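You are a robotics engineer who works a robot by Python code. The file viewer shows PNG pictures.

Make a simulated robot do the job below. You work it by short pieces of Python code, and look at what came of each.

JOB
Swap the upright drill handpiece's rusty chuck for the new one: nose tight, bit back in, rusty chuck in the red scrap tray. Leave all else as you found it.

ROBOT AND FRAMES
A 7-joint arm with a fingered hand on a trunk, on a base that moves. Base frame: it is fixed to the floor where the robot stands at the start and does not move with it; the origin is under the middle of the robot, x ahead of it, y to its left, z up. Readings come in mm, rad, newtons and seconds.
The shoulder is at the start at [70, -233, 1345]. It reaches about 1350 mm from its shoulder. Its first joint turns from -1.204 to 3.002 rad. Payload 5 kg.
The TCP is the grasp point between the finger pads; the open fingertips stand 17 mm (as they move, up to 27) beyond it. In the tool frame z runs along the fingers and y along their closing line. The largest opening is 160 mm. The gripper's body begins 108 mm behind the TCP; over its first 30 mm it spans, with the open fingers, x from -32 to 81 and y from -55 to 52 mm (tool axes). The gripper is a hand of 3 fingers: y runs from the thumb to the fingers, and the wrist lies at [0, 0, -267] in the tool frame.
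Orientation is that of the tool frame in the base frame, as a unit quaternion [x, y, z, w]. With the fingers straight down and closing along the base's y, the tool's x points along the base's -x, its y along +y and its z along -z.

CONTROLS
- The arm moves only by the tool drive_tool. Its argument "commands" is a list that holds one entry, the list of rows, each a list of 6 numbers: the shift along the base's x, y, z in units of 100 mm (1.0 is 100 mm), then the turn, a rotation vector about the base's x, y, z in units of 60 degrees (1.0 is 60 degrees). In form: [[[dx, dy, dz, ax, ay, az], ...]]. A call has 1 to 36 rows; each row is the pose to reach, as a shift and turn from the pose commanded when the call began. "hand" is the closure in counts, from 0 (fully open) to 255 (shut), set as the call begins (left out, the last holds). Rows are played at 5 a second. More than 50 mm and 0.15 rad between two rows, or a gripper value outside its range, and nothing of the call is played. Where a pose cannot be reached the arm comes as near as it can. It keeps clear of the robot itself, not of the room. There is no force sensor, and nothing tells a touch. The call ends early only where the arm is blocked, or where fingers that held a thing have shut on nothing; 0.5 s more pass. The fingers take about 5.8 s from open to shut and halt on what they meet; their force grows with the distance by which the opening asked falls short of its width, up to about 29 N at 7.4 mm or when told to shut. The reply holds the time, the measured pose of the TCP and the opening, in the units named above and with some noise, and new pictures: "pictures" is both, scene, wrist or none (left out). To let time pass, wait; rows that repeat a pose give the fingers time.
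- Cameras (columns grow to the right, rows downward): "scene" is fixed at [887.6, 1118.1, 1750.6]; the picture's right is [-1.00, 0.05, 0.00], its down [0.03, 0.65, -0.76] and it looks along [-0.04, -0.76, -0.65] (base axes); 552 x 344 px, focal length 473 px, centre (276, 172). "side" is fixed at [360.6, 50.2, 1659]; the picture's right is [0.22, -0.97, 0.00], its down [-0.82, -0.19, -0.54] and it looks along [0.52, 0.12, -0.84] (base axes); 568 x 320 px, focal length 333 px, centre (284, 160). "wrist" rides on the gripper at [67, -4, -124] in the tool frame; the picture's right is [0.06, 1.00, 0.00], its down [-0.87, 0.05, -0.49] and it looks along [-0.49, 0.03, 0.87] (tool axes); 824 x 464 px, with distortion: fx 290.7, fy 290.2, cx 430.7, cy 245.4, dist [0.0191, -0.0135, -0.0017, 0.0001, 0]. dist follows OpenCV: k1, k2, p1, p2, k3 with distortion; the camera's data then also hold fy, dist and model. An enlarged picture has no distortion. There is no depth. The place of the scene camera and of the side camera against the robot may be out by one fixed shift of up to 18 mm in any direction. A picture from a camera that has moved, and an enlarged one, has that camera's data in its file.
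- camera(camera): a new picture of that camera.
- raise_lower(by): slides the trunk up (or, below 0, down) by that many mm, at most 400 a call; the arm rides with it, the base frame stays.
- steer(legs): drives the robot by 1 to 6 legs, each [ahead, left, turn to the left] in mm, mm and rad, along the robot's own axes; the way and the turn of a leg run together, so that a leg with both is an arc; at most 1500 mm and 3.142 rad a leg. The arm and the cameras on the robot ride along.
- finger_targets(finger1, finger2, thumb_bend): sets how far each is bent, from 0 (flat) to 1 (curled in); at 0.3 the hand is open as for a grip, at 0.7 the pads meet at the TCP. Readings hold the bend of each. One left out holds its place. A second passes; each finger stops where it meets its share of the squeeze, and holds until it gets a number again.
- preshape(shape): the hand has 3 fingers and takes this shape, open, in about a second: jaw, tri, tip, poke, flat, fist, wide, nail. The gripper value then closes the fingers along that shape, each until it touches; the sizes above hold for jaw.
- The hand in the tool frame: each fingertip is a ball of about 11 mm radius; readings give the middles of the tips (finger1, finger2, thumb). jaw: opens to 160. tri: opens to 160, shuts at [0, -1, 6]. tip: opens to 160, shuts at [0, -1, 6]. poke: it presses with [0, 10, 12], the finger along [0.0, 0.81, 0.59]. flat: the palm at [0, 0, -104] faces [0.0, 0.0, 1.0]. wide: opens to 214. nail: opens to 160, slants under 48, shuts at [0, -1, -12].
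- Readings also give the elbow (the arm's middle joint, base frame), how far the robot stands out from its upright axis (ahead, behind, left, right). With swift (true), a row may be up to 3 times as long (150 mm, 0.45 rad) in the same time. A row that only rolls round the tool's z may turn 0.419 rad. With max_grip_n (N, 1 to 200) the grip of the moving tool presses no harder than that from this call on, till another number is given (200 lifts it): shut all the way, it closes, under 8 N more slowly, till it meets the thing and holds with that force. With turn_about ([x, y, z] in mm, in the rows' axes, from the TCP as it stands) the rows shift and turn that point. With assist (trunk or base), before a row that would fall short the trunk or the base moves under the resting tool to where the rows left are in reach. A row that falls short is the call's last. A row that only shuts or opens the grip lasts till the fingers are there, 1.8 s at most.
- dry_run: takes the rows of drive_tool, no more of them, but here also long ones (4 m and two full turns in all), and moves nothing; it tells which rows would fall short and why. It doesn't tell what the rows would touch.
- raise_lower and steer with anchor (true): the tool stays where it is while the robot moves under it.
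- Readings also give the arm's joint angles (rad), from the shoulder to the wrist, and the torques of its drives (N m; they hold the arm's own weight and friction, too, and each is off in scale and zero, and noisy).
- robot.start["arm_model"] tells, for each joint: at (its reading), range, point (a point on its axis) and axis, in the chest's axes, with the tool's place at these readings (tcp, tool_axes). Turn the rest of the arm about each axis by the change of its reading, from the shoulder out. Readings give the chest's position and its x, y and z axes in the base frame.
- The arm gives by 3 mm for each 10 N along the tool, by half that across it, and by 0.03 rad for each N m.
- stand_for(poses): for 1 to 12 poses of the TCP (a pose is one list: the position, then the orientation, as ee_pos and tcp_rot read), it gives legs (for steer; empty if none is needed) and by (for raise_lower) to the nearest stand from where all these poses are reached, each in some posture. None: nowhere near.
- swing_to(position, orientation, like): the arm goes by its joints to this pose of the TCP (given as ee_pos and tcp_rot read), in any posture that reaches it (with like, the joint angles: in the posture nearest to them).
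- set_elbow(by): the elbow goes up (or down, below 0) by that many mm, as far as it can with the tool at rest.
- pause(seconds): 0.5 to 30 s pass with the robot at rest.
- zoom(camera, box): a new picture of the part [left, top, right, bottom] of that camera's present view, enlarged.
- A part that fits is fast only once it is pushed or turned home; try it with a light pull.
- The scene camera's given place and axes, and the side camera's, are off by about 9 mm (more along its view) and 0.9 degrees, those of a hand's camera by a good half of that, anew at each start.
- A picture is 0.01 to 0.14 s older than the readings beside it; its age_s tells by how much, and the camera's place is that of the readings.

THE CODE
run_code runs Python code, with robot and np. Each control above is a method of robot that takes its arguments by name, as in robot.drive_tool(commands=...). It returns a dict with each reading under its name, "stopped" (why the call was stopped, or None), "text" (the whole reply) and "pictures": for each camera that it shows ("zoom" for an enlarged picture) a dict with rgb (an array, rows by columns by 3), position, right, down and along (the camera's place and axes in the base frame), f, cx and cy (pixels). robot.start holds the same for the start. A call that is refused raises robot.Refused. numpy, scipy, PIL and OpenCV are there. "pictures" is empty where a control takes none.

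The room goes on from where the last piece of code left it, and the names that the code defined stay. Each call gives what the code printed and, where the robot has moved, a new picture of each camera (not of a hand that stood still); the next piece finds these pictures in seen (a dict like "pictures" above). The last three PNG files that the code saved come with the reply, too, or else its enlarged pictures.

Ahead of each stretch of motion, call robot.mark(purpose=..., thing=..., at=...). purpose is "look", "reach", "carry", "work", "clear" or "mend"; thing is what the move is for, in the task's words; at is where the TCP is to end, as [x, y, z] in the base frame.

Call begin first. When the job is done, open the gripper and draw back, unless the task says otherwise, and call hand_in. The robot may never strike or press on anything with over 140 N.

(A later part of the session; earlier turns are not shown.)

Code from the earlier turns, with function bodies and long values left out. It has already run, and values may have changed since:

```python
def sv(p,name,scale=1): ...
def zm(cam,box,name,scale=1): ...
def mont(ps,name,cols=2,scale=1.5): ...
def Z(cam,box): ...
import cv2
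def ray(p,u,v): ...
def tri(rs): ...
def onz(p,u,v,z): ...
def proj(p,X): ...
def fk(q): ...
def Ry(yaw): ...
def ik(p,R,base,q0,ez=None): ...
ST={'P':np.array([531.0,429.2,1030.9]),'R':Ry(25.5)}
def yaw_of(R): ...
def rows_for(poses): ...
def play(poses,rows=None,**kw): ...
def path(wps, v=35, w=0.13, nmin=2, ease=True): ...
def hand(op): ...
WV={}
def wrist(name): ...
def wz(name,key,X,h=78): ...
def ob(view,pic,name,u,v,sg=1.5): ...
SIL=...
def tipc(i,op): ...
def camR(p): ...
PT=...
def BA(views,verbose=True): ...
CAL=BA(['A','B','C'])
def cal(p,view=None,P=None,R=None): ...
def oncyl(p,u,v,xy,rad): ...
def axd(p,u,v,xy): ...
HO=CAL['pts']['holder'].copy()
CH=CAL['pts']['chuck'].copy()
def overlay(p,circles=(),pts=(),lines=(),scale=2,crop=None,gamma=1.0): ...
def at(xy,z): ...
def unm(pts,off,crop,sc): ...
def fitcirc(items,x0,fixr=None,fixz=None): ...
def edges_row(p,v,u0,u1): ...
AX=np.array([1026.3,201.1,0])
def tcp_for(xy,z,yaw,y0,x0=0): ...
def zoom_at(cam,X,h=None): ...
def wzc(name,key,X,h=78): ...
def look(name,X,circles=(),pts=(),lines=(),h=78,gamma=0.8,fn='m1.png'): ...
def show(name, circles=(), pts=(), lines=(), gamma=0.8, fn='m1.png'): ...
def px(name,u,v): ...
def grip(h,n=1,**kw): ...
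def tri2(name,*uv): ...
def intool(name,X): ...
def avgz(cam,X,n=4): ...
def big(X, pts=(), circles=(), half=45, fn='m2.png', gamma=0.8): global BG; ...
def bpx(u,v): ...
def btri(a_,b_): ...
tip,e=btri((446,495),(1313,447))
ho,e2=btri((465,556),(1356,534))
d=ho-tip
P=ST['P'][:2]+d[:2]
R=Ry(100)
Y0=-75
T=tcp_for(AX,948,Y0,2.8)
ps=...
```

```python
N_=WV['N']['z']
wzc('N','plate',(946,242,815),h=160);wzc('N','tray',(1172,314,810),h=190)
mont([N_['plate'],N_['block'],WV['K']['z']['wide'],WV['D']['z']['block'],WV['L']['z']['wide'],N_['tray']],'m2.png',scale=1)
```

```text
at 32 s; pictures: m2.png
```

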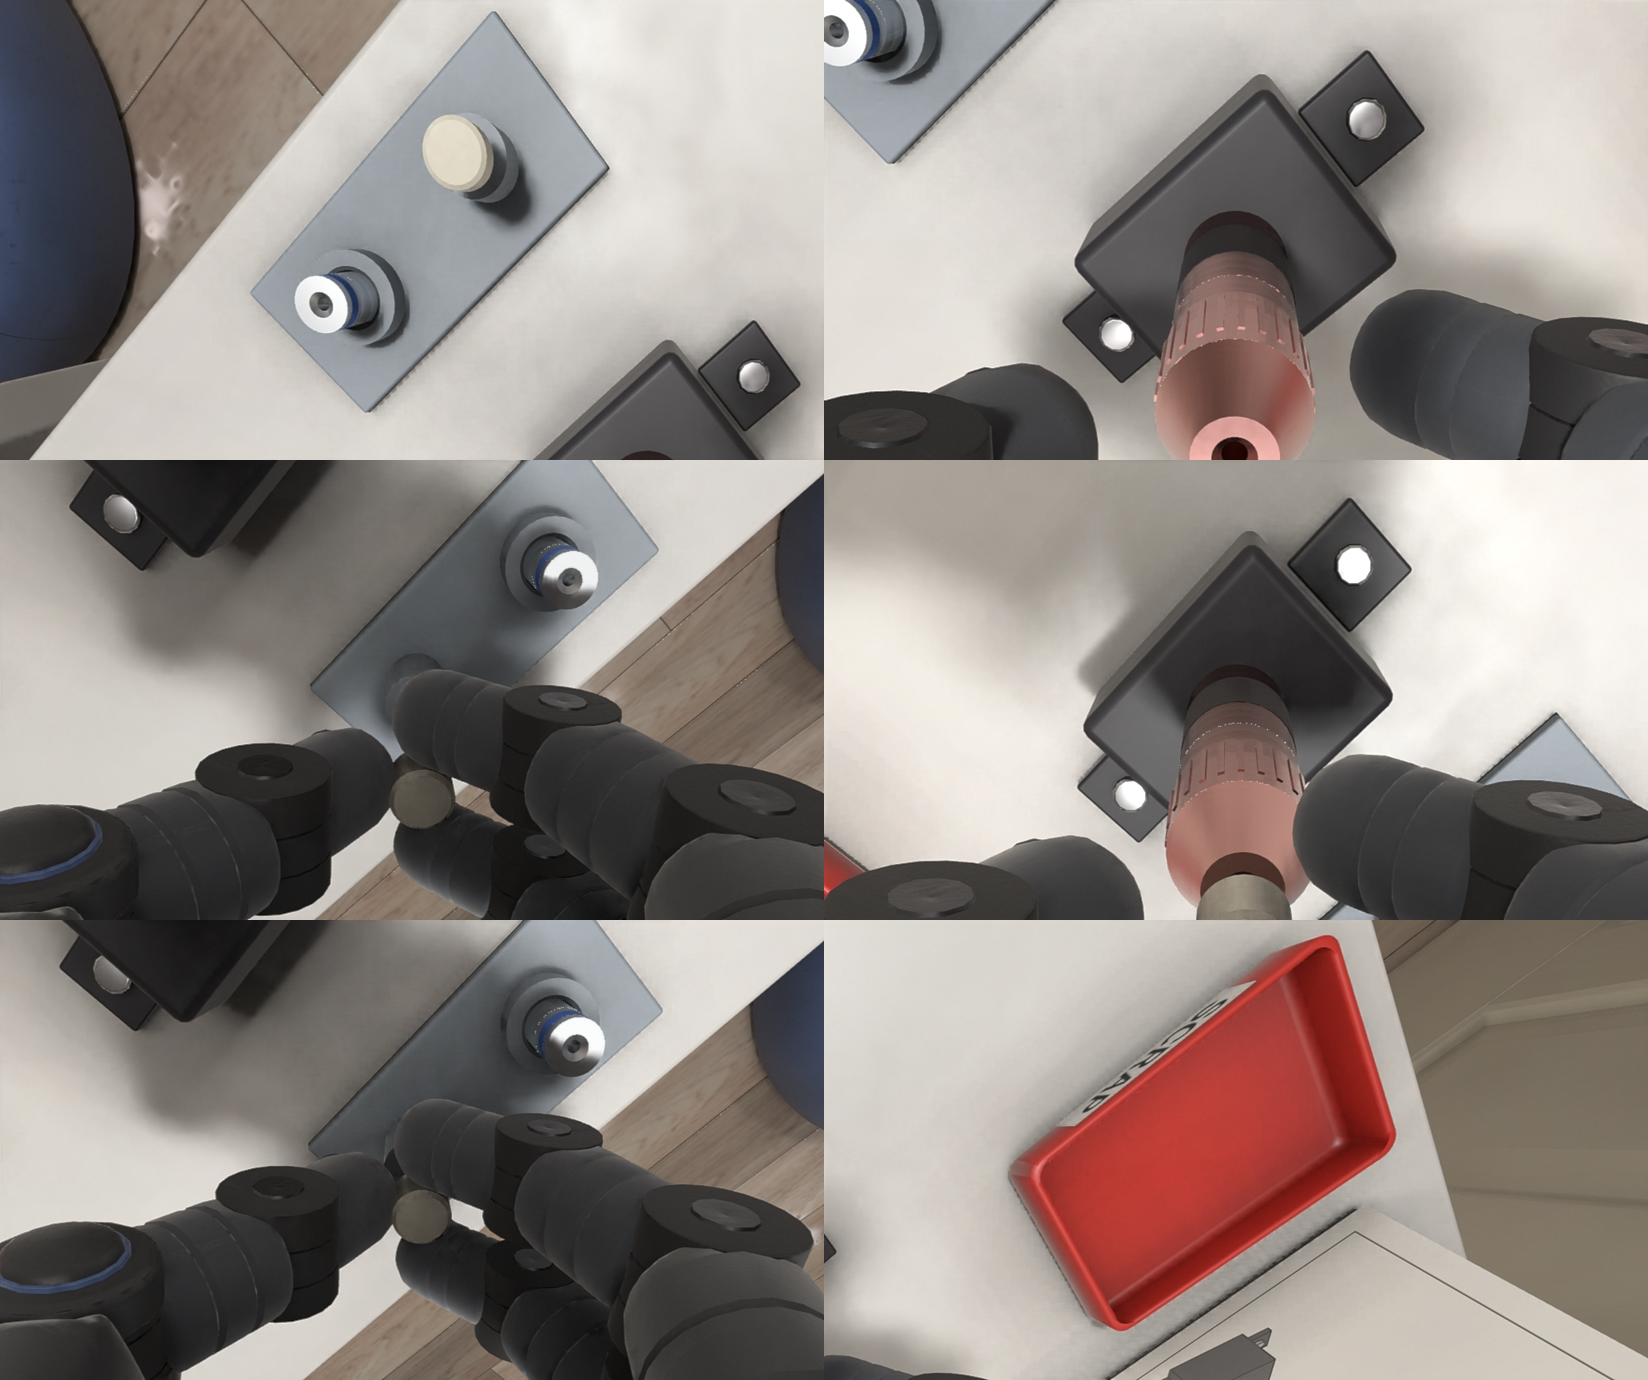

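```python
for n,u,v in [('chuck',321,304),('c1',608,168),('c2',494,11),('c3',250,293),('c4',368,412)]: ob('N',N_['plate'],n,u,v,1.0)
ob('N',N_['block'],'bolt2',1367-824,119);ob('N',N_['block'],'bolt1',1116-824,335)
for n,u,v in [('chuck',570,580-460),('c1',312,688-460),('c3',658,550-460),('bolt2',120,514-460)]: ob('K',WV['K']['z']['wide'],n,u,v,1.0)
for n,u,v in [('chuck',575,1046-920),('c1',310,1146-920),('c3',662,1011-920)]: ob('L',WV['L']['z']['wide'],n,u,v,1.0)
for n,u,v in [('bolt1',1354-824,565-460),('bolt2',1130-824,795-460),('c4',1556-824,715-460)]: ob('D',WV['D']['z']['block'],n,u,v,1.0)
def obp(name,n,u,v,sg=1.0,view=None):
    p,uu,vv=px(name,u,v);ob((view or name) if u<900 else ('scene' if u<1500 else 'side'),p,n,uu,vv,sg)
obp('D','bit',460,589);obp('D','bit',1199,423,0.5)
PT['nose']=[1026.3,201.1,939.7]
obp('N','nose',439,601);obp('J','nose',1224.5,645,0.5);obp('J','nose',1741,615,0.5)
obp('D','nose',451,366,2)
obp('M','holder',468,346,2,view='L')
SIL+=[('scene','N',WV['N']['scene'],2,34,[px('N',u,v)[1:] for u,v in [(1324,350),(1335,385),(1365,415),(1400,425)]]),
('scene','N',WV['N']['scene'],0,34,[px('N',u,v)[1:] for u,v in [(1112,510),(1102,470),(1100,545),(1065,570)]]),
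('scene','N',WV['N']['scene'],1,34,[px('N',u,v)[1:] for u,v in [(1070,365),(1060,330),(1058,402)]]),
('scene','D',WV['D']['scene'],2,20,[px('D',u,v)[1:] for u,v in [(1099,470),(1090,510),(1060,541),(1022,552)]]),
('scene','D',WV['D']['scene'],1,20,[px('D',u,v)[1:] for u,v in [(1253,505),(1265,542),(1295,570),(1328,577)]]),
('scene','D',WV['D']['scene'],0,20,[px('D',u,v)[1:] for u,v in [(1227,365),(1240,402),(1268,427),(1236,325)]])]
CAL0=CAL
CAL=BA(['A','B','C','D','K','L','N'])
```

```text
rms 0.4650692518086895 0.55548377287286 max 1.3292464615615245 1.9017394244719792
he [-3.76  1.57 -2.28  0.11  0.43 -0.14] [0.41 0.32 0.55 0.1  0.1  0.14]
scene [12.16 -3.05 -0.77  0.64  0.26  0.33] side [ 9.88  0.18  3.96 -0.2  -0.3   0.23] rad [-0.12 -0.37]
A [ 0.25  0.16 -0.07  0.   -0.05  0.02]
B [-0.87 -0.49  0.01 -0.05  0.12 -0.18]
C [-0.04  0.11  0.59  0.05  0.04  0.03]
D [-0.32 -0.54  0.37  0.02 -0.02  0.05]
K [ 0.61  0.21 -0.26 -0.01 -0.01  0.02]
L [ 0.36 -0.13 -0.1  -0.01 -0.05  0.06]
N [-0.05  0.69 -0.55  0.02  0.03  0.19]
chuck [932.75 220.42 840.28] [0.35 0.33 0.65]
holder [958.63 263.48 826.41] [0.34 0.34 0.69]
bolt1 [1004.7   164.29  806.8 ] [0.4  0.38 0.87]
bolt2 [1047.92  236.66  806.32] [0.37 0.36 0.81]
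bit [1025.28  202.42  958.36] [0.31 0.31 0.4 ]
c1 [989.99 273.33 802.45] [0.34 0.35 0.78]
c2 [952.69 295.78 802.84] [0.39 0.39 0.77]
c3 [901.45 210.38 802.95] [0.45 0.41 0.83]
c4 [939.18 188.04 802.22] [0.4  0.38 0.88]
nose [1025.97  200.6   939.99] [0.31 0.31 0.43]
at 32 s; pictures: none, as the robot has not moved
```

```python
AX=np.array([1026.0,200.6,0]);HO=CAL['pts']['holder'].copy();CH=CAL['pts']['chuck'].copy()
YN=2.8
r=play(path([tcp_for(AX+[0,-0.5,0],920,Y0,YN)],v=12))
r=grip(255,max_grip_n=200)
_=look('O',at(AX,918),circles=[(at(AX,924.7),12.55),(at(AX,940),6.5)])
```

```text
t 33.1 stop None cmd [1023.3   199.38  920.  ] err [-2.    0.02  0.8 ] rot err [0.21 0.27 0.11] w 34.3
   q [1.545, 0.675, -1.88, 1.623, -1.246, -0.038, 2.695] tq [55.71, -2.35, 15.98, 0.85, 0.24, -0.08, 0.28] tips [[15.1, 28.2, 6.6], [-14.9, 27.6, 4.9], [0.1, -28.6, 5.3]] chest [205.7, 82.8, 1446.7]
t 35.1 stop None cmd [1023.3   199.38  920.  ] err [-2.   -0.28  0.5 ] rot err [0.23 0.11 0.11] w 14.9
   q [1.545, 0.675, -1.878, 1.625, -1.244, -0.04, 2.695] tq [58.61, -1.32, 16.74, -0.65, -0.38, -0.44, 0.02] tips [[15.0, 17.8, 5.9], [-15.0, 16.6, 5.8], [0.2, -17.1, 3.1]] chest [205.8, 82.9, 1446.7]
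at 35 s; pictures: scene, wrist, side, m1.png
```

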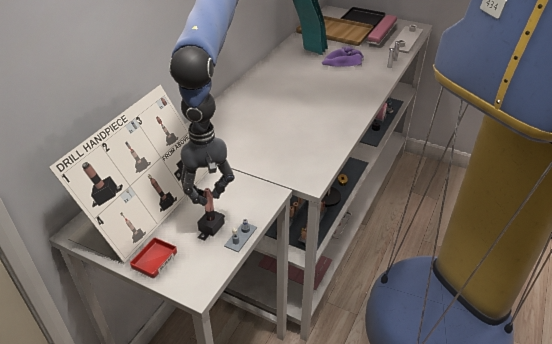

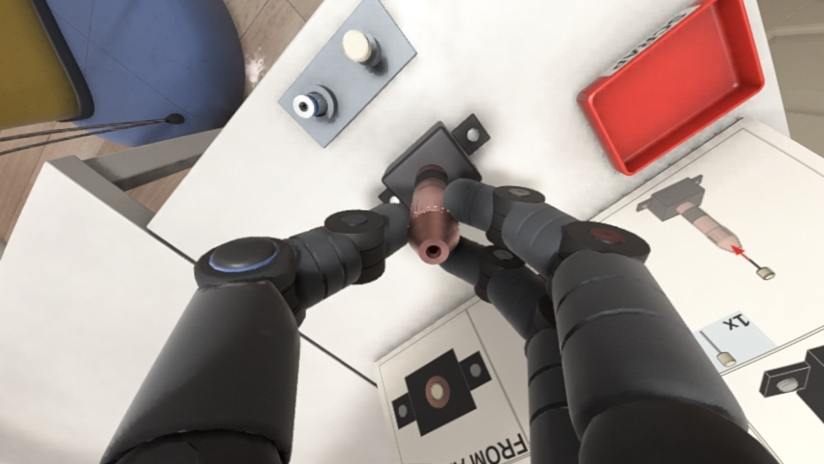

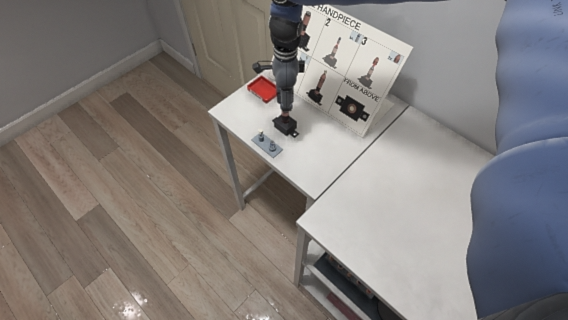

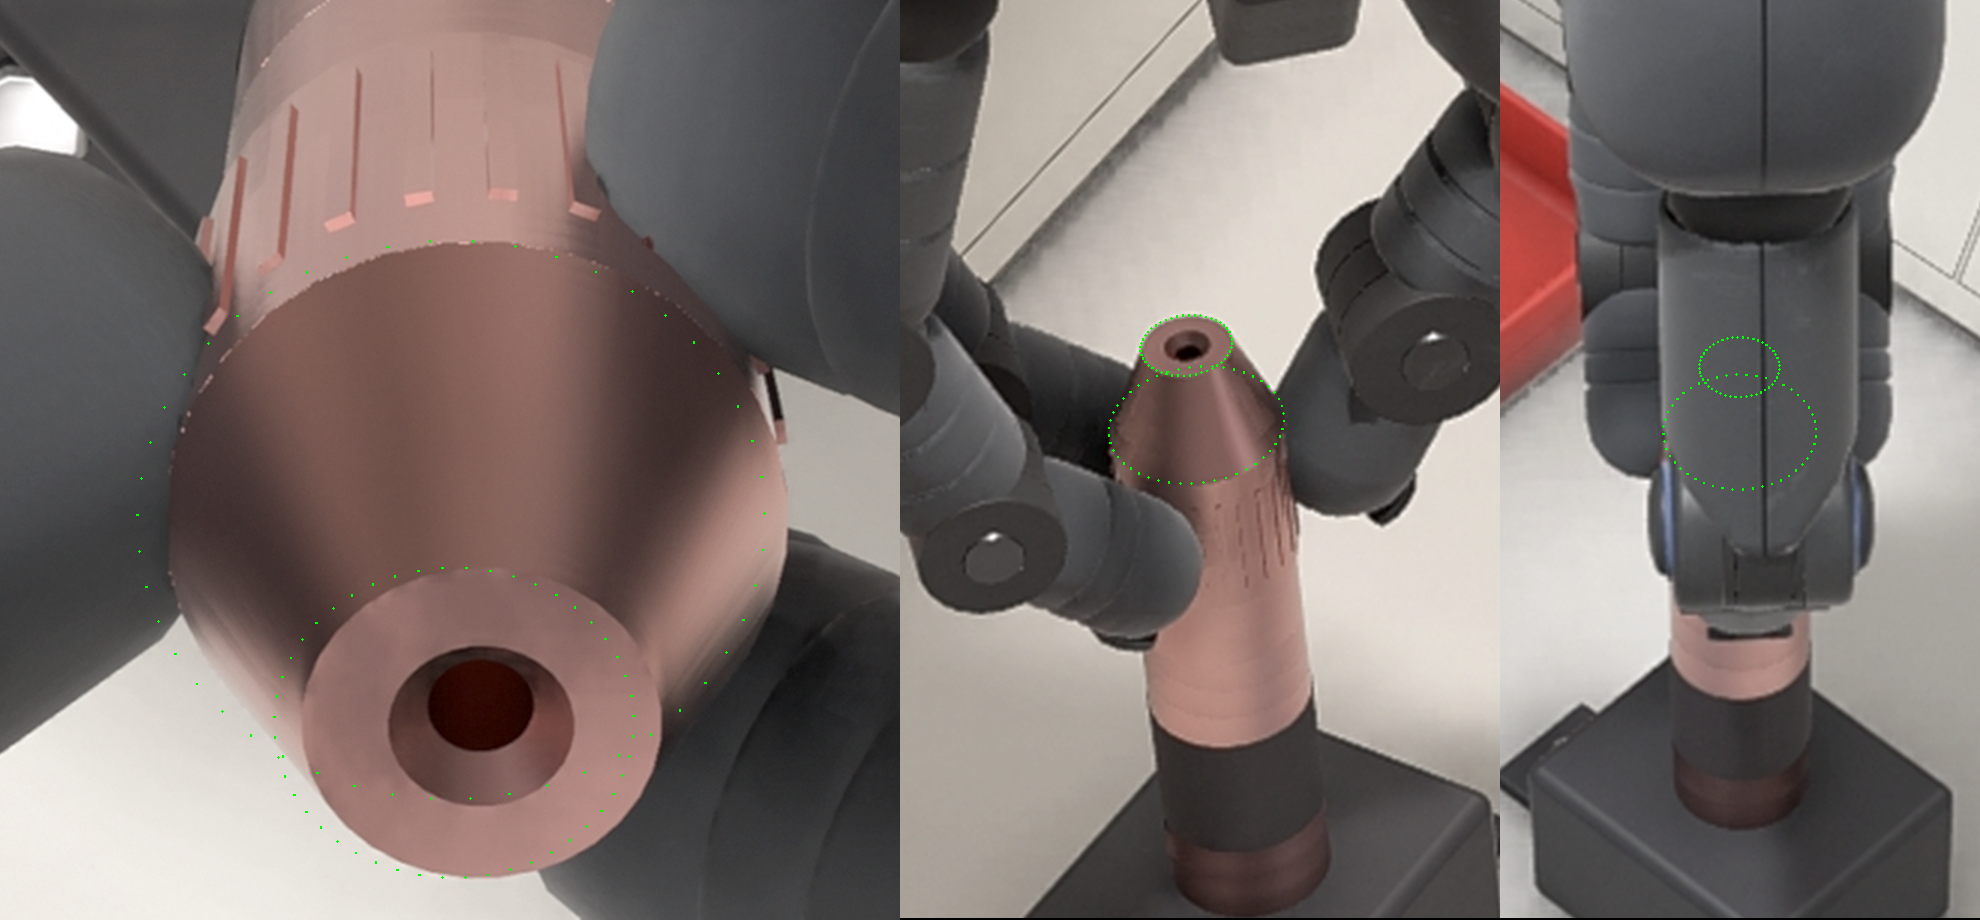

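```python
YN=4.0
def helix(y0,y1,z0,z1,step=8,yn=None,xy=None,lead=(3,5)):
    yn=YN if yn is None else yn;xy=AX if xy is None else xy
    tot=abs(y1-y0);rest=tot-sum(lead)-lead[-1];n=int(np.ceil(rest/step))
    s_=np.cumsum(list(lead)+[rest/n]*n+[lead[-1]])/tot
    return [tcp_for(xy,z0+(z1-z0)*t,y0+(y1-y0)*t,yn) for t in s_],[y0+(y1-y0)*t for t in s_]
def turn(y0,y1,z0,z1,step=8,yn=None,xy=None,lead=(3,5),**kw):
    ps,ys=helix(y0,y1,z0,z1,step,yn,xy,lead)
    rows=[[float(x) for x in (P-ST['P'])/100]+[0.,0.,float((y-y0)/60)] for (P,R),y in zip(ps,ys)]
    return play(ps,rows=rows,**kw)
robot.mark(purpose='work',thing='nose',at=[1030,201,921])
try:
    r=turn(Y0,100,920,921,step=16,lead=(3,5,8,12))
except robot.Refused as e:
    print('refused',e); r=turn(Y0,100,920,921,step=8)
_=look('P',at(AX,918),circles=[(at(AX,924.7),12.55),(at(AX,940),6.5)])
```

```text
t 38.3 stop None cmd [1029.94  201.29  921.  ] err [-0.04  0.81  0.7 ] rot err [-0.04  0.48 -0.18] w 14.6
   q [1.733, 0.597, -2.189, 1.632, -1.04, 0.105, -0.279] tq [59.03, -3.92, 14.03, -3.66, -0.71, -0.82, 0.24] tips [[14.4, 18.0, 6.5], [-15.0, 16.6, 5.8], [0.4, -16.4, 4.0]] chest [204.3, 83.3, 1440.7]
at 38 s; pictures: scene, wrist, side, m1.png
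```

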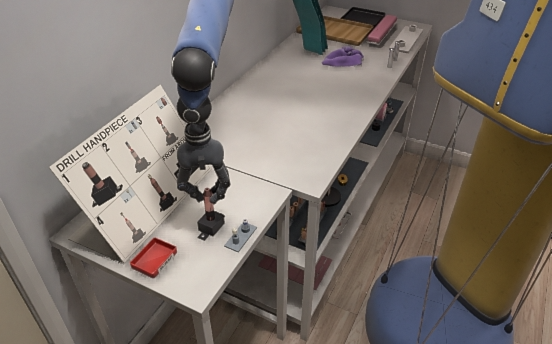

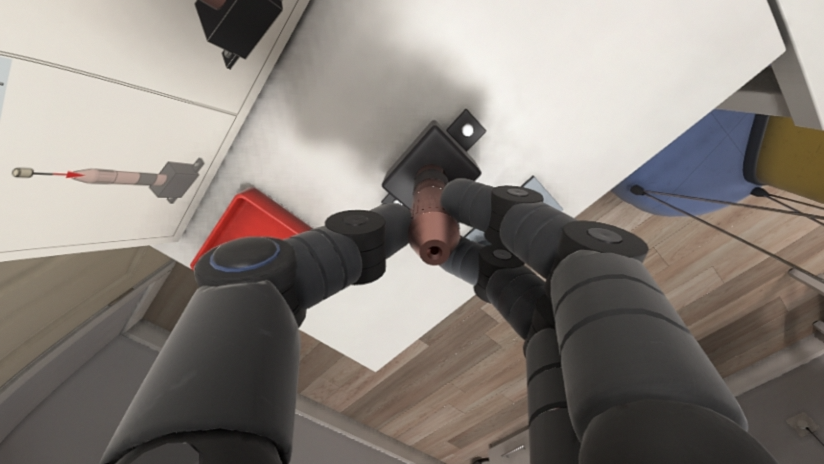

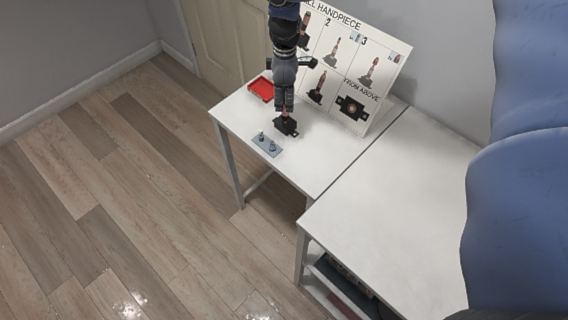

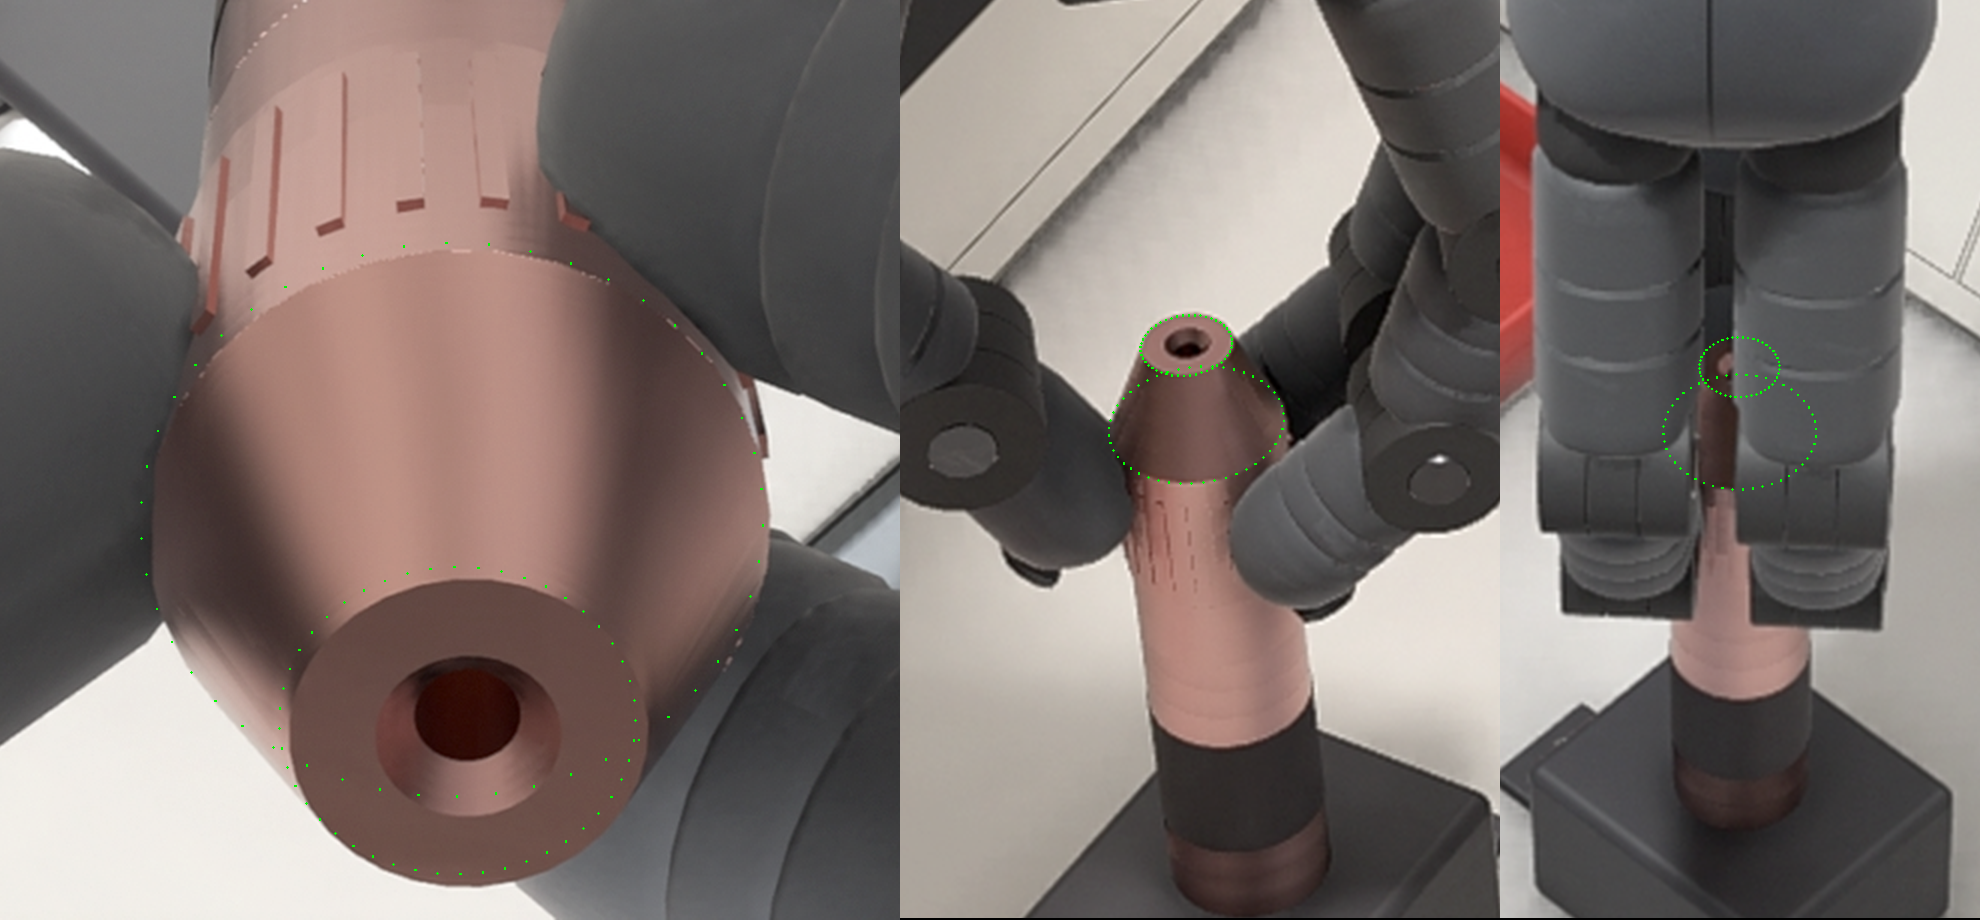

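```python
def nose_h(ref=None):
    # height change of the nose top against the tight state, from the scene camera (hole's dark centre)
    p=avgz('scene',at(AX,918),3);return p
def holepos(p,z=940):
    u,v=proj(p,at(AX,z));u=int(u);v=int(v);g=np.asarray(p['rgb']).astype(float).mean(2)
    return g,u,v
def shift(p0,p1,z=940,hw=13,hh=9,sr=22):
    g0,u,v=holepos(p0,z);g1,_,_=holepos(p1,z);K=8
    t=cv2.resize(g0[v-hh:v+hh,u-hw:u+hw].astype(np.float32),None,fx=K,fy=K,interpolation=cv2.INTER_CUBIC)
    s_=cv2.resize(g1[v-hh-sr:v+hh+sr,u-hw-8:u+hw+8].astype(np.float32),None,fx=K,fy=K,interpolation=cv2.INTER_CUBIC)
    m=cv2.matchTemplate(s_,t,cv2.TM_CCOEFF_NORMED);_,mx,_,l=cv2.minMaxLoc(m)
    du,dv=l[0]/K-8,l[1]/K-sr;k=proj(p0,at(AX,z+1))-proj(p0,at(AX,z))
    return 'rise %.2f mm, lateral %.2f px, score %.2f'%(dv/k[1],du-dv/k[1]*k[0],mx)
print(shift(WV['O']['scene'],WV['P']['scene']))
AXc=AX+[0.2,-0.6,0]
r=turn(100,250,921,922,step=18,xy=AXc,lead=(8,))
_=look('Q',at(AX,918),circles=[(at(AX,924.7),12.55),(at(AX,940),6.5)])
print(shift(WV['O']['scene'],WV['Q']['scene']))
```

```text
rise 0.50 mm, lateral -0.01 px, score 0.97
t 40.6 stop None cmd [1022.44  201.37  922.  ] err [-1.14  0.33 -0.3 ] rot err [-0.09 -0.07  0.46] w 14.6
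   q [1.798, 0.555, -2.311, 1.667, -0.941, 0.127, -2.845] tq [59.58, -3.56, 13.66, -4.62, -1.18, -1.17, 0.23] tips [[14.4, 18.0, 6.5], [-14.3, 16.0, 7.2], [-0.1, -16.2, 4.2]] chest [204.1, 82.8, 1444.2]
rise 0.72 mm, lateral 0.78 px, score 0.61
at 41 s; pictures: scene, wrist, side, m1.png
```

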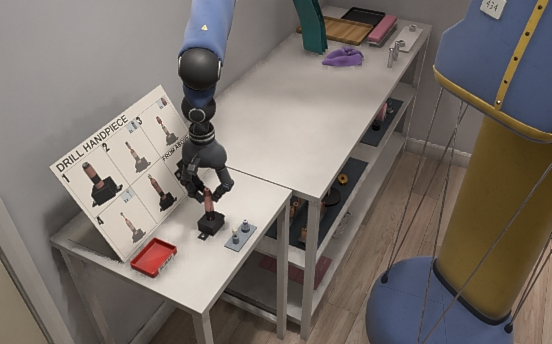

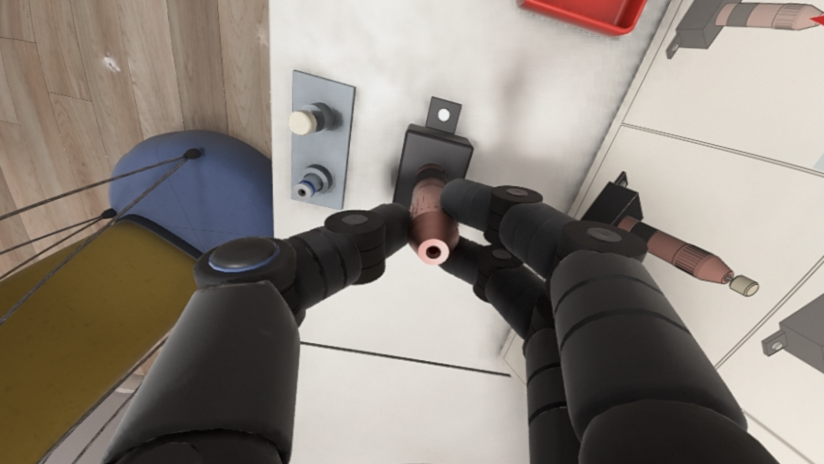

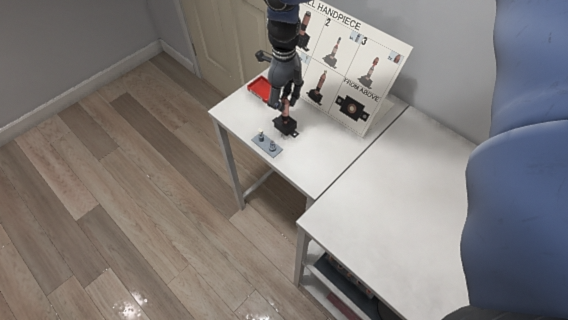

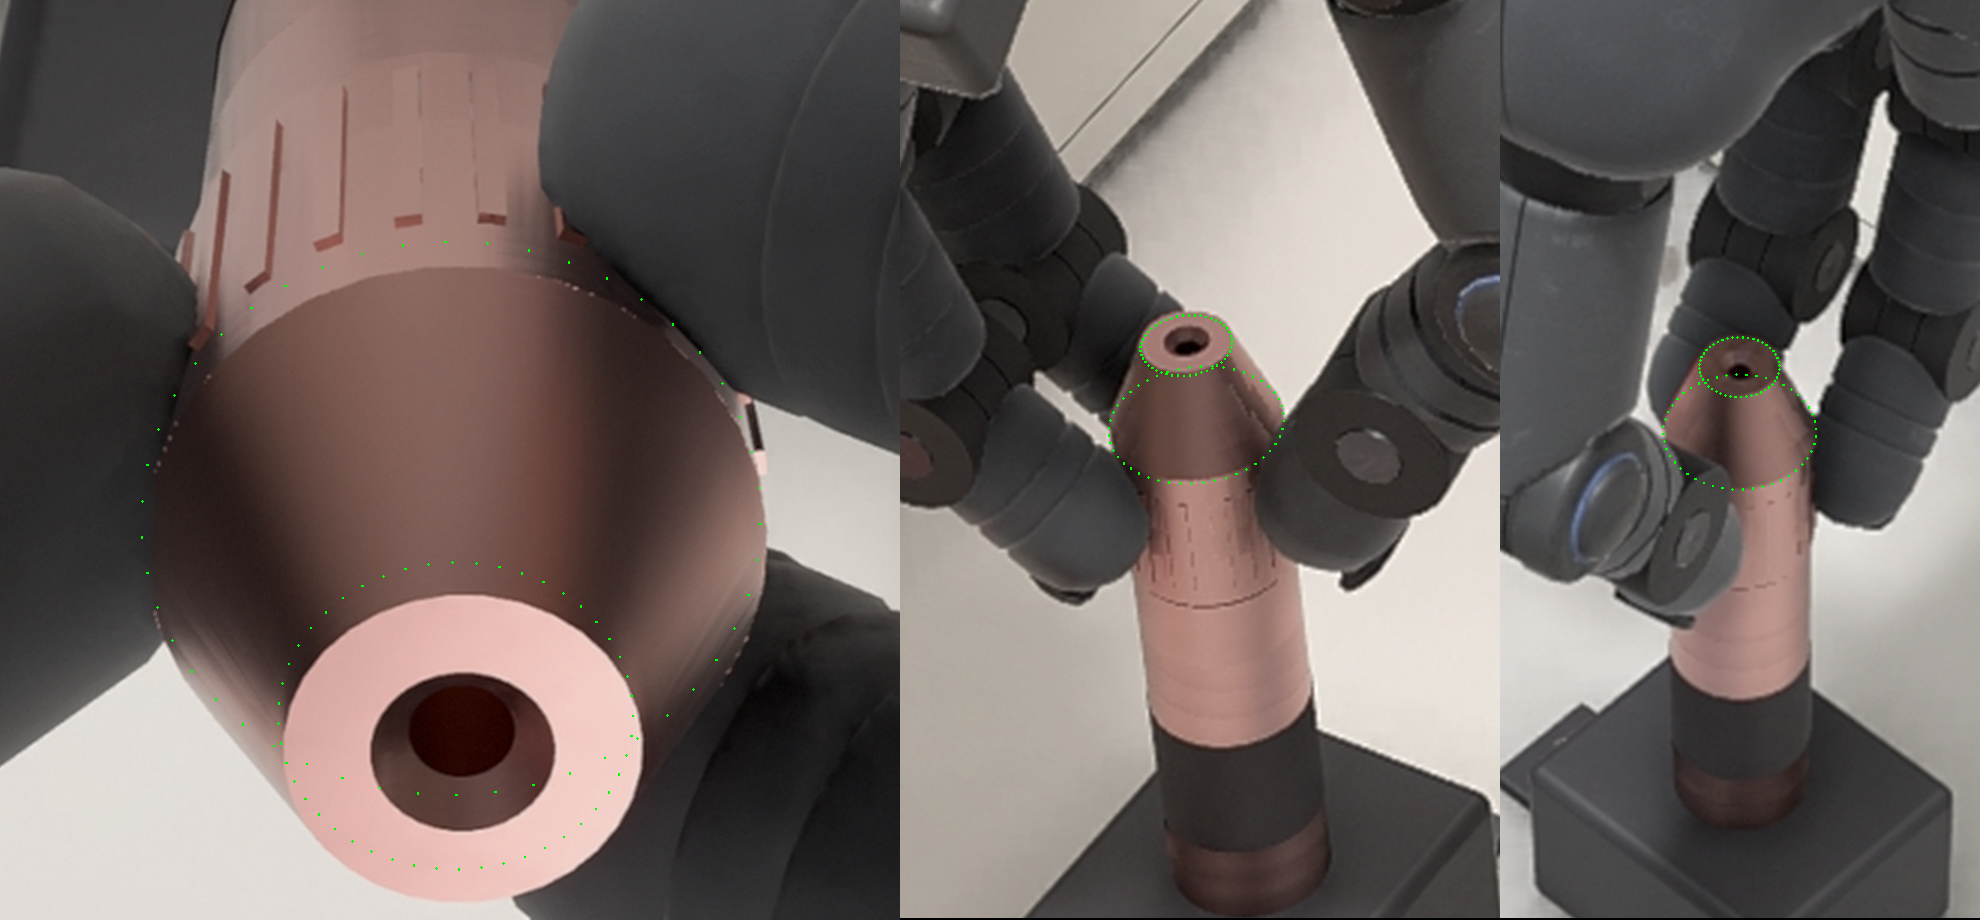

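```python
r=grip(hand(30))
r=turn(250,-80,921.5,921,step=23,yn=3.3,xy=AXc,lead=(10,))
r=grip(255)
_=look('R',at(AX,918),circles=[(at(AX,924.7),12.55),(at(AX,940),6.5)],fn='m0.png')
print(shift(WV['O']['scene'],WV['R']['scene']))
r=turn(-80,100,921,923,step=18,xy=AXc,lead=(8,))
_=look('S',at(AX,918),circles=[(at(AX,924.7),12.55),(at(AX,940),6.5)])
print(shift(WV['O']['scene'],WV['S']['scene']))
```

```text
t 41.7 stop None cmd [1022.44  201.37  922.  ] err [-1.64 -0.37  1.7 ] rot err [-0.09 -0.07  0.05] w 31.1
   q [1.799, 0.557, -2.311, 1.667, -0.942, 0.129, -2.84] tq [55.47, -6.44, 14.32, -2.73, 0.22, -0.17, 0.22] tips [[14.4, 26.3, 6.5], [-15.1, 24.8, 6.0], [0.3, -27.4, 4.6]] chest [204.3, 83.5, 1444.2]
t 46.1 stop None cmd [1022.95  199.43  921.  ] err [-2.15  1.57 -0.5 ] rot err [ 0.16  0.01 -0.02] w 31.5
   q [1.449, 0.693, -1.709, 1.613, -1.356, -0.108, 2.758] tq [53.68, -0.65, 16.02, 1.62, 0.31, -0.14, -0.03] tips [[14.4, 26.3, 6.5], [-15.1, 26.2, 6.3], [0.3, -27.4, 4.6]] chest [204.4, 81.6, 1441.2]
t 47.5 stop None cmd [1022.95  199.43  921.  ] err [-1.85  0.07 -0.9 ] rot err [ 0.16  0.01 -0.02] w 16.0
   q [1.447, 0.693, -1.709, 1.613, -1.356, -0.11, 2.758] tq [56.2, -0.93, 15.58, 1.65, 0.21, 0.27, 0.21] tips [[15.0, 16.8, 5.2], [-14.6, 16.6, 6.4], [0.3, -18.7, 3.9]] chest [204.8, 81.6, 1441.2]
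rise 0.86 mm, lateral 0.07 px, score 0.99
t 50.3 stop None cmd [1030.14  200.69  923.  ] err [-1.74  0.81 -1.7 ] rot err [0.05 0.41 0.07] w 15.1
   q [1.716, 0.613, -2.143, 1.637, -1.077, 0.087, -0.293] tq [61.97, -2.95, 16.12, -3.4, -1.08, -1.01, 0.21] tips [[15.0, 16.8, 5.2], [-14.6, 16.6, 6.4], [0.1, -17.2, 4.6]] chest [205.3, 83.2, 1434.3]
rise 1.44 mm, lateral 0.07 px, score 0.97
at 50 s; pictures: scene, wrist, side, m0.png, m1.png
```

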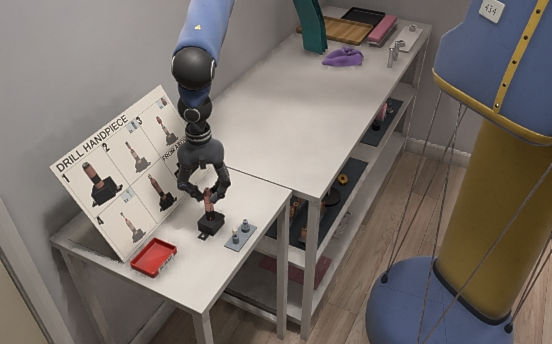

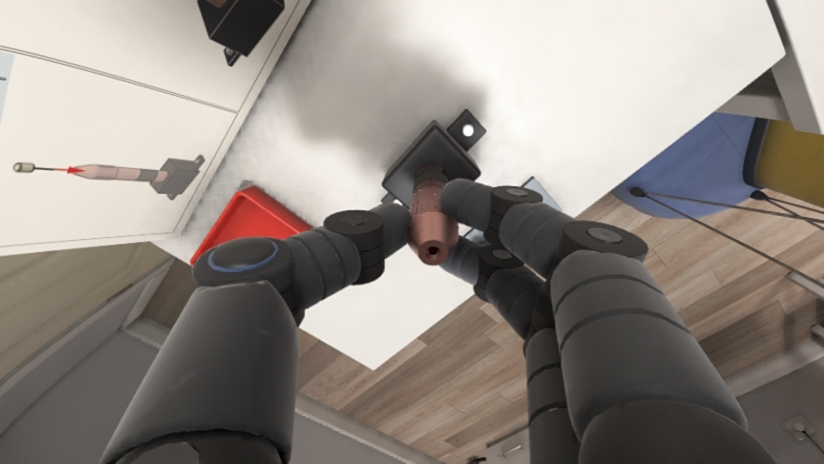

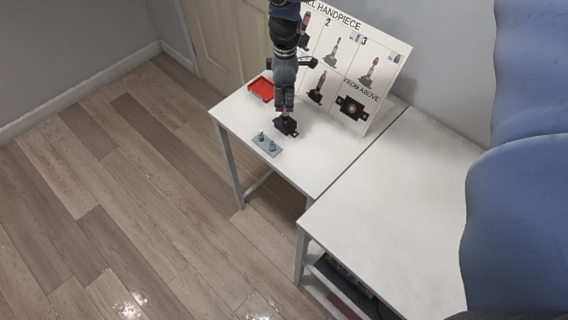

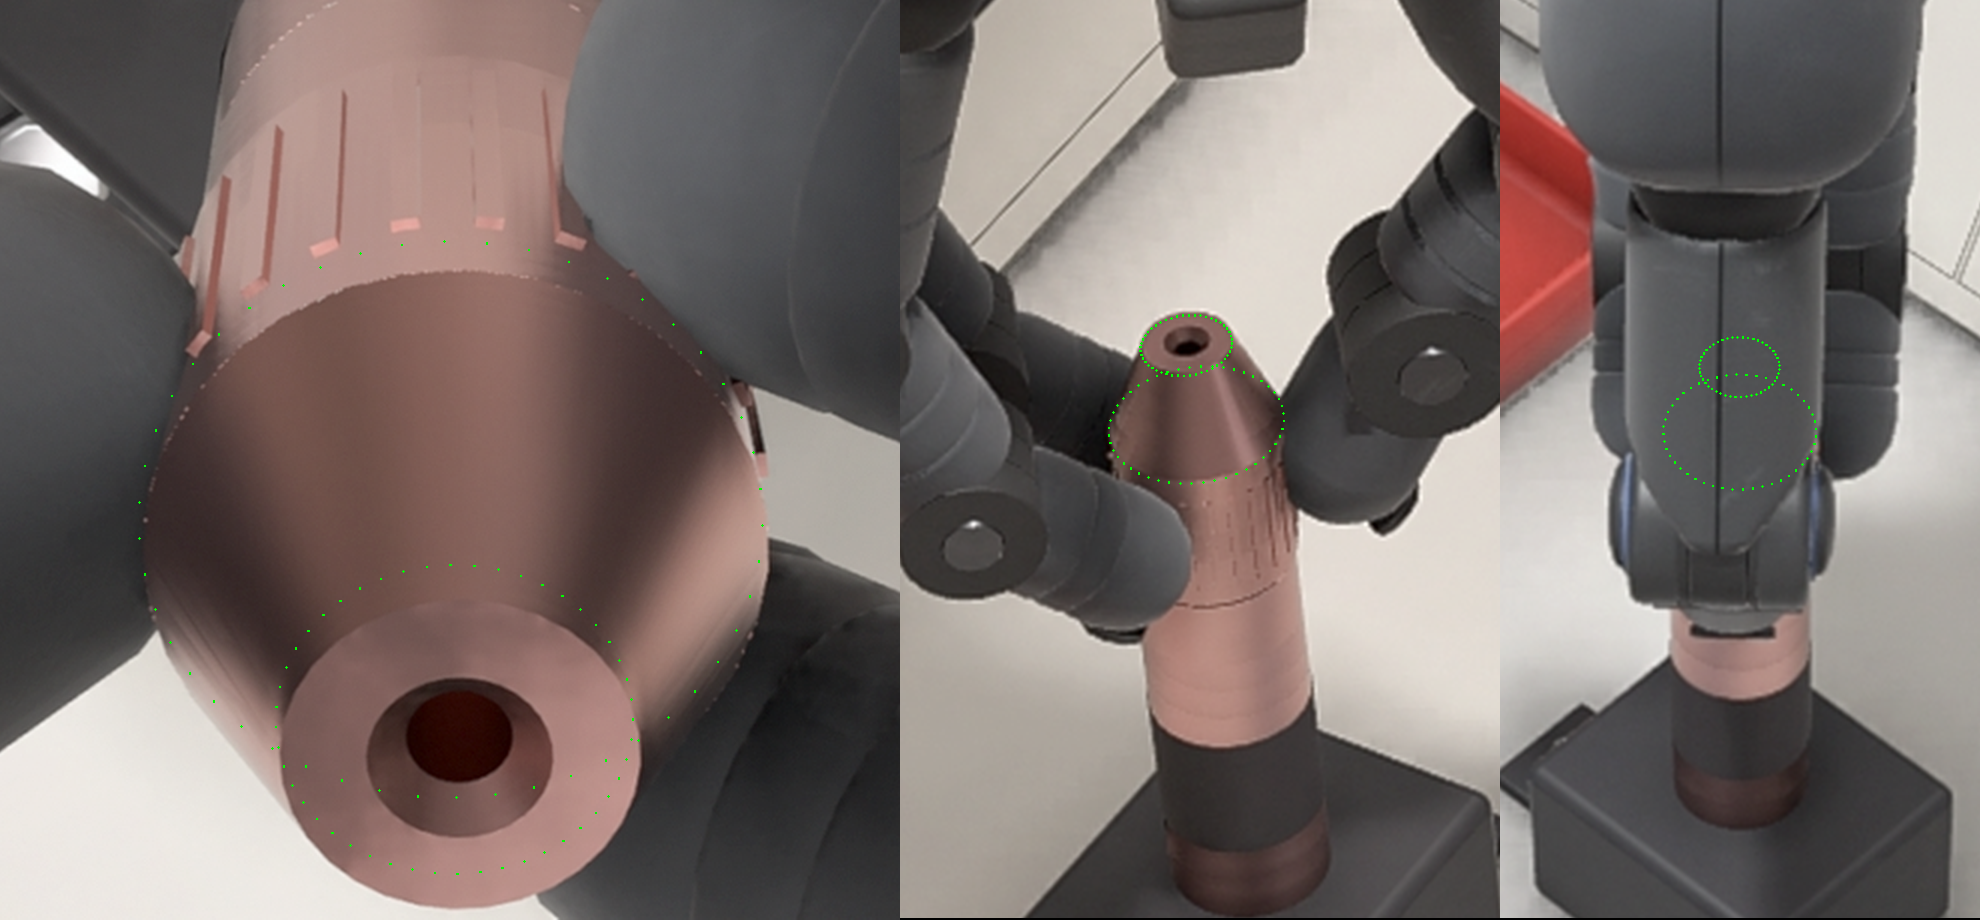

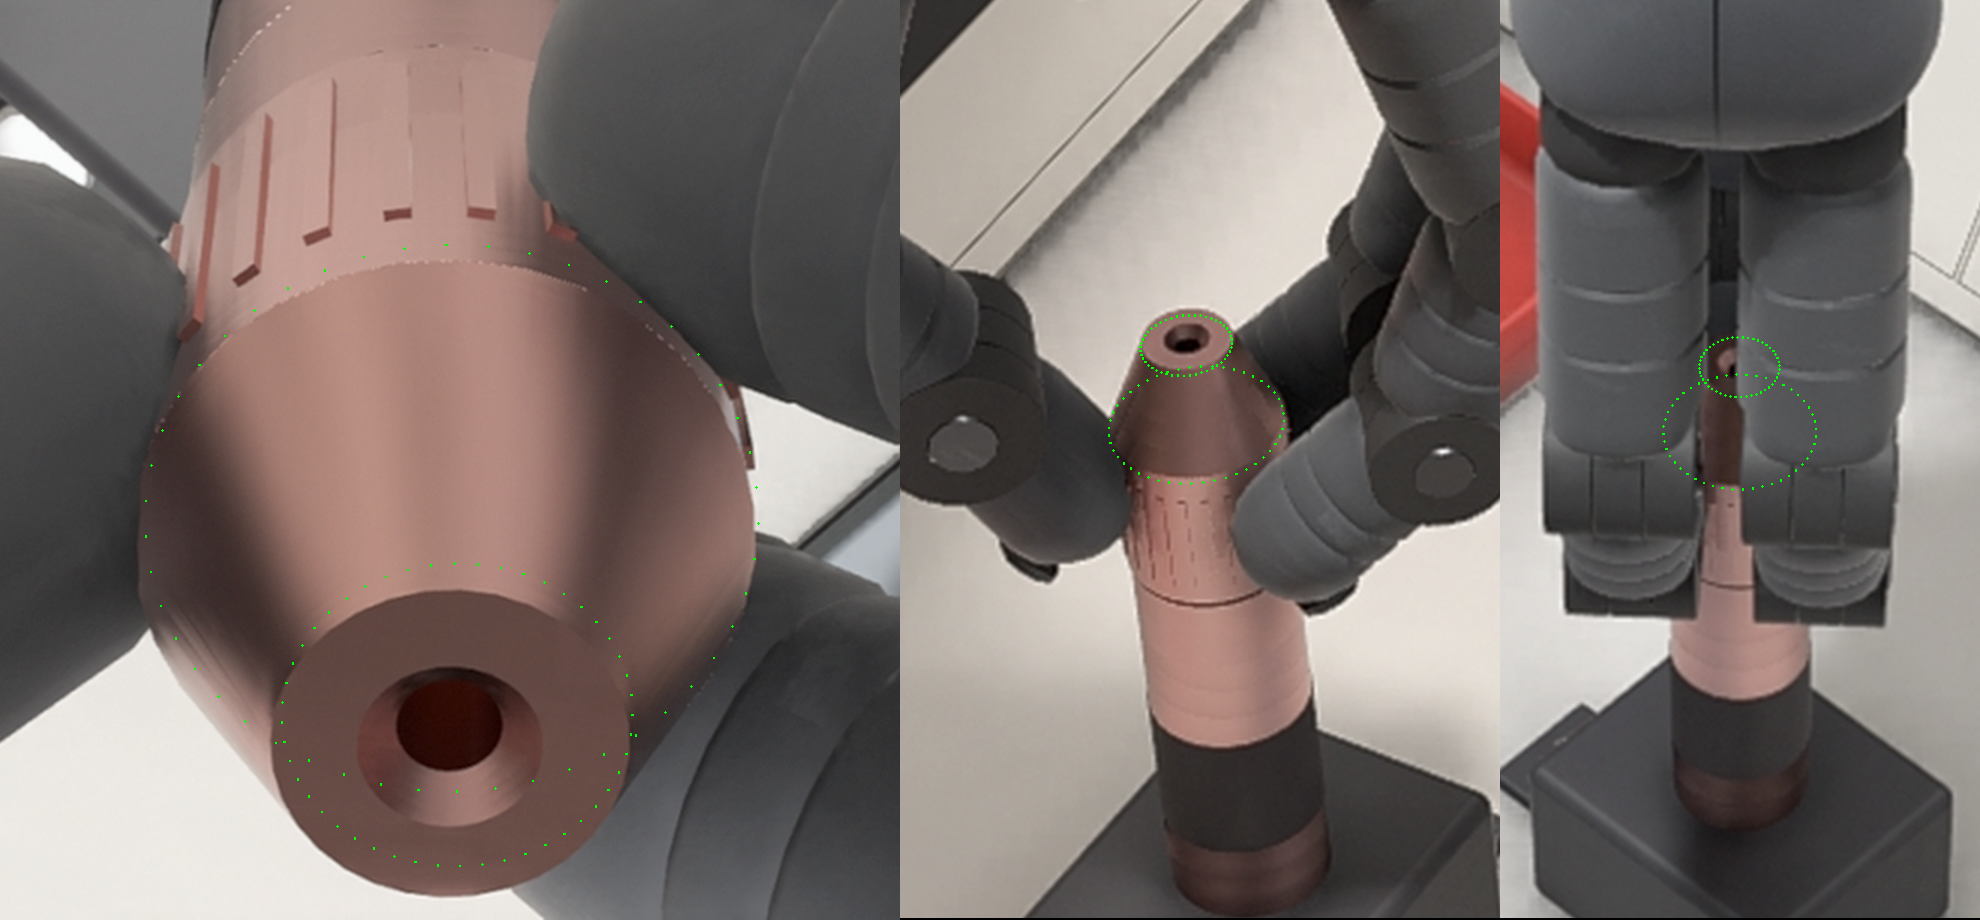

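```python
r=turn(100,255,923,923.8,step=18,xy=AXc,lead=(8,))
_=look('T',at(AX,918),circles=[(at(AX,924.7),12.55),(at(AX,940),6.5)])
print(shift(WV['O']['scene'],WV['T']['scene']),shift(WV['Q']['scene'],WV['T']['scene']))
```

```text
t 52.7 stop None cmd [1022.34  201.04  923.8 ] err [-1.14 -0.14 -2.8 ] rot err [-0.16  0.02 -0.11] w 15.0
   q [1.784, 0.574, -2.265, 1.669, -0.983, 0.119, -2.936] tq [60.27, -4.26, 14.52, -2.71, -0.32, 0.12, -0.05] tips [[15.0, 16.8, 5.2], [-15.0, 16.4, 6.4], [0.1, -17.2, 4.6]] chest [204.9, 82.8, 1437.1]
rise 1.87 mm, lateral 0.79 px, score 0.65 rise 0.93 mm, lateral 0.08 px, score 0.99
at 53 s; pictures: scene, wrist, side, m1.png
```

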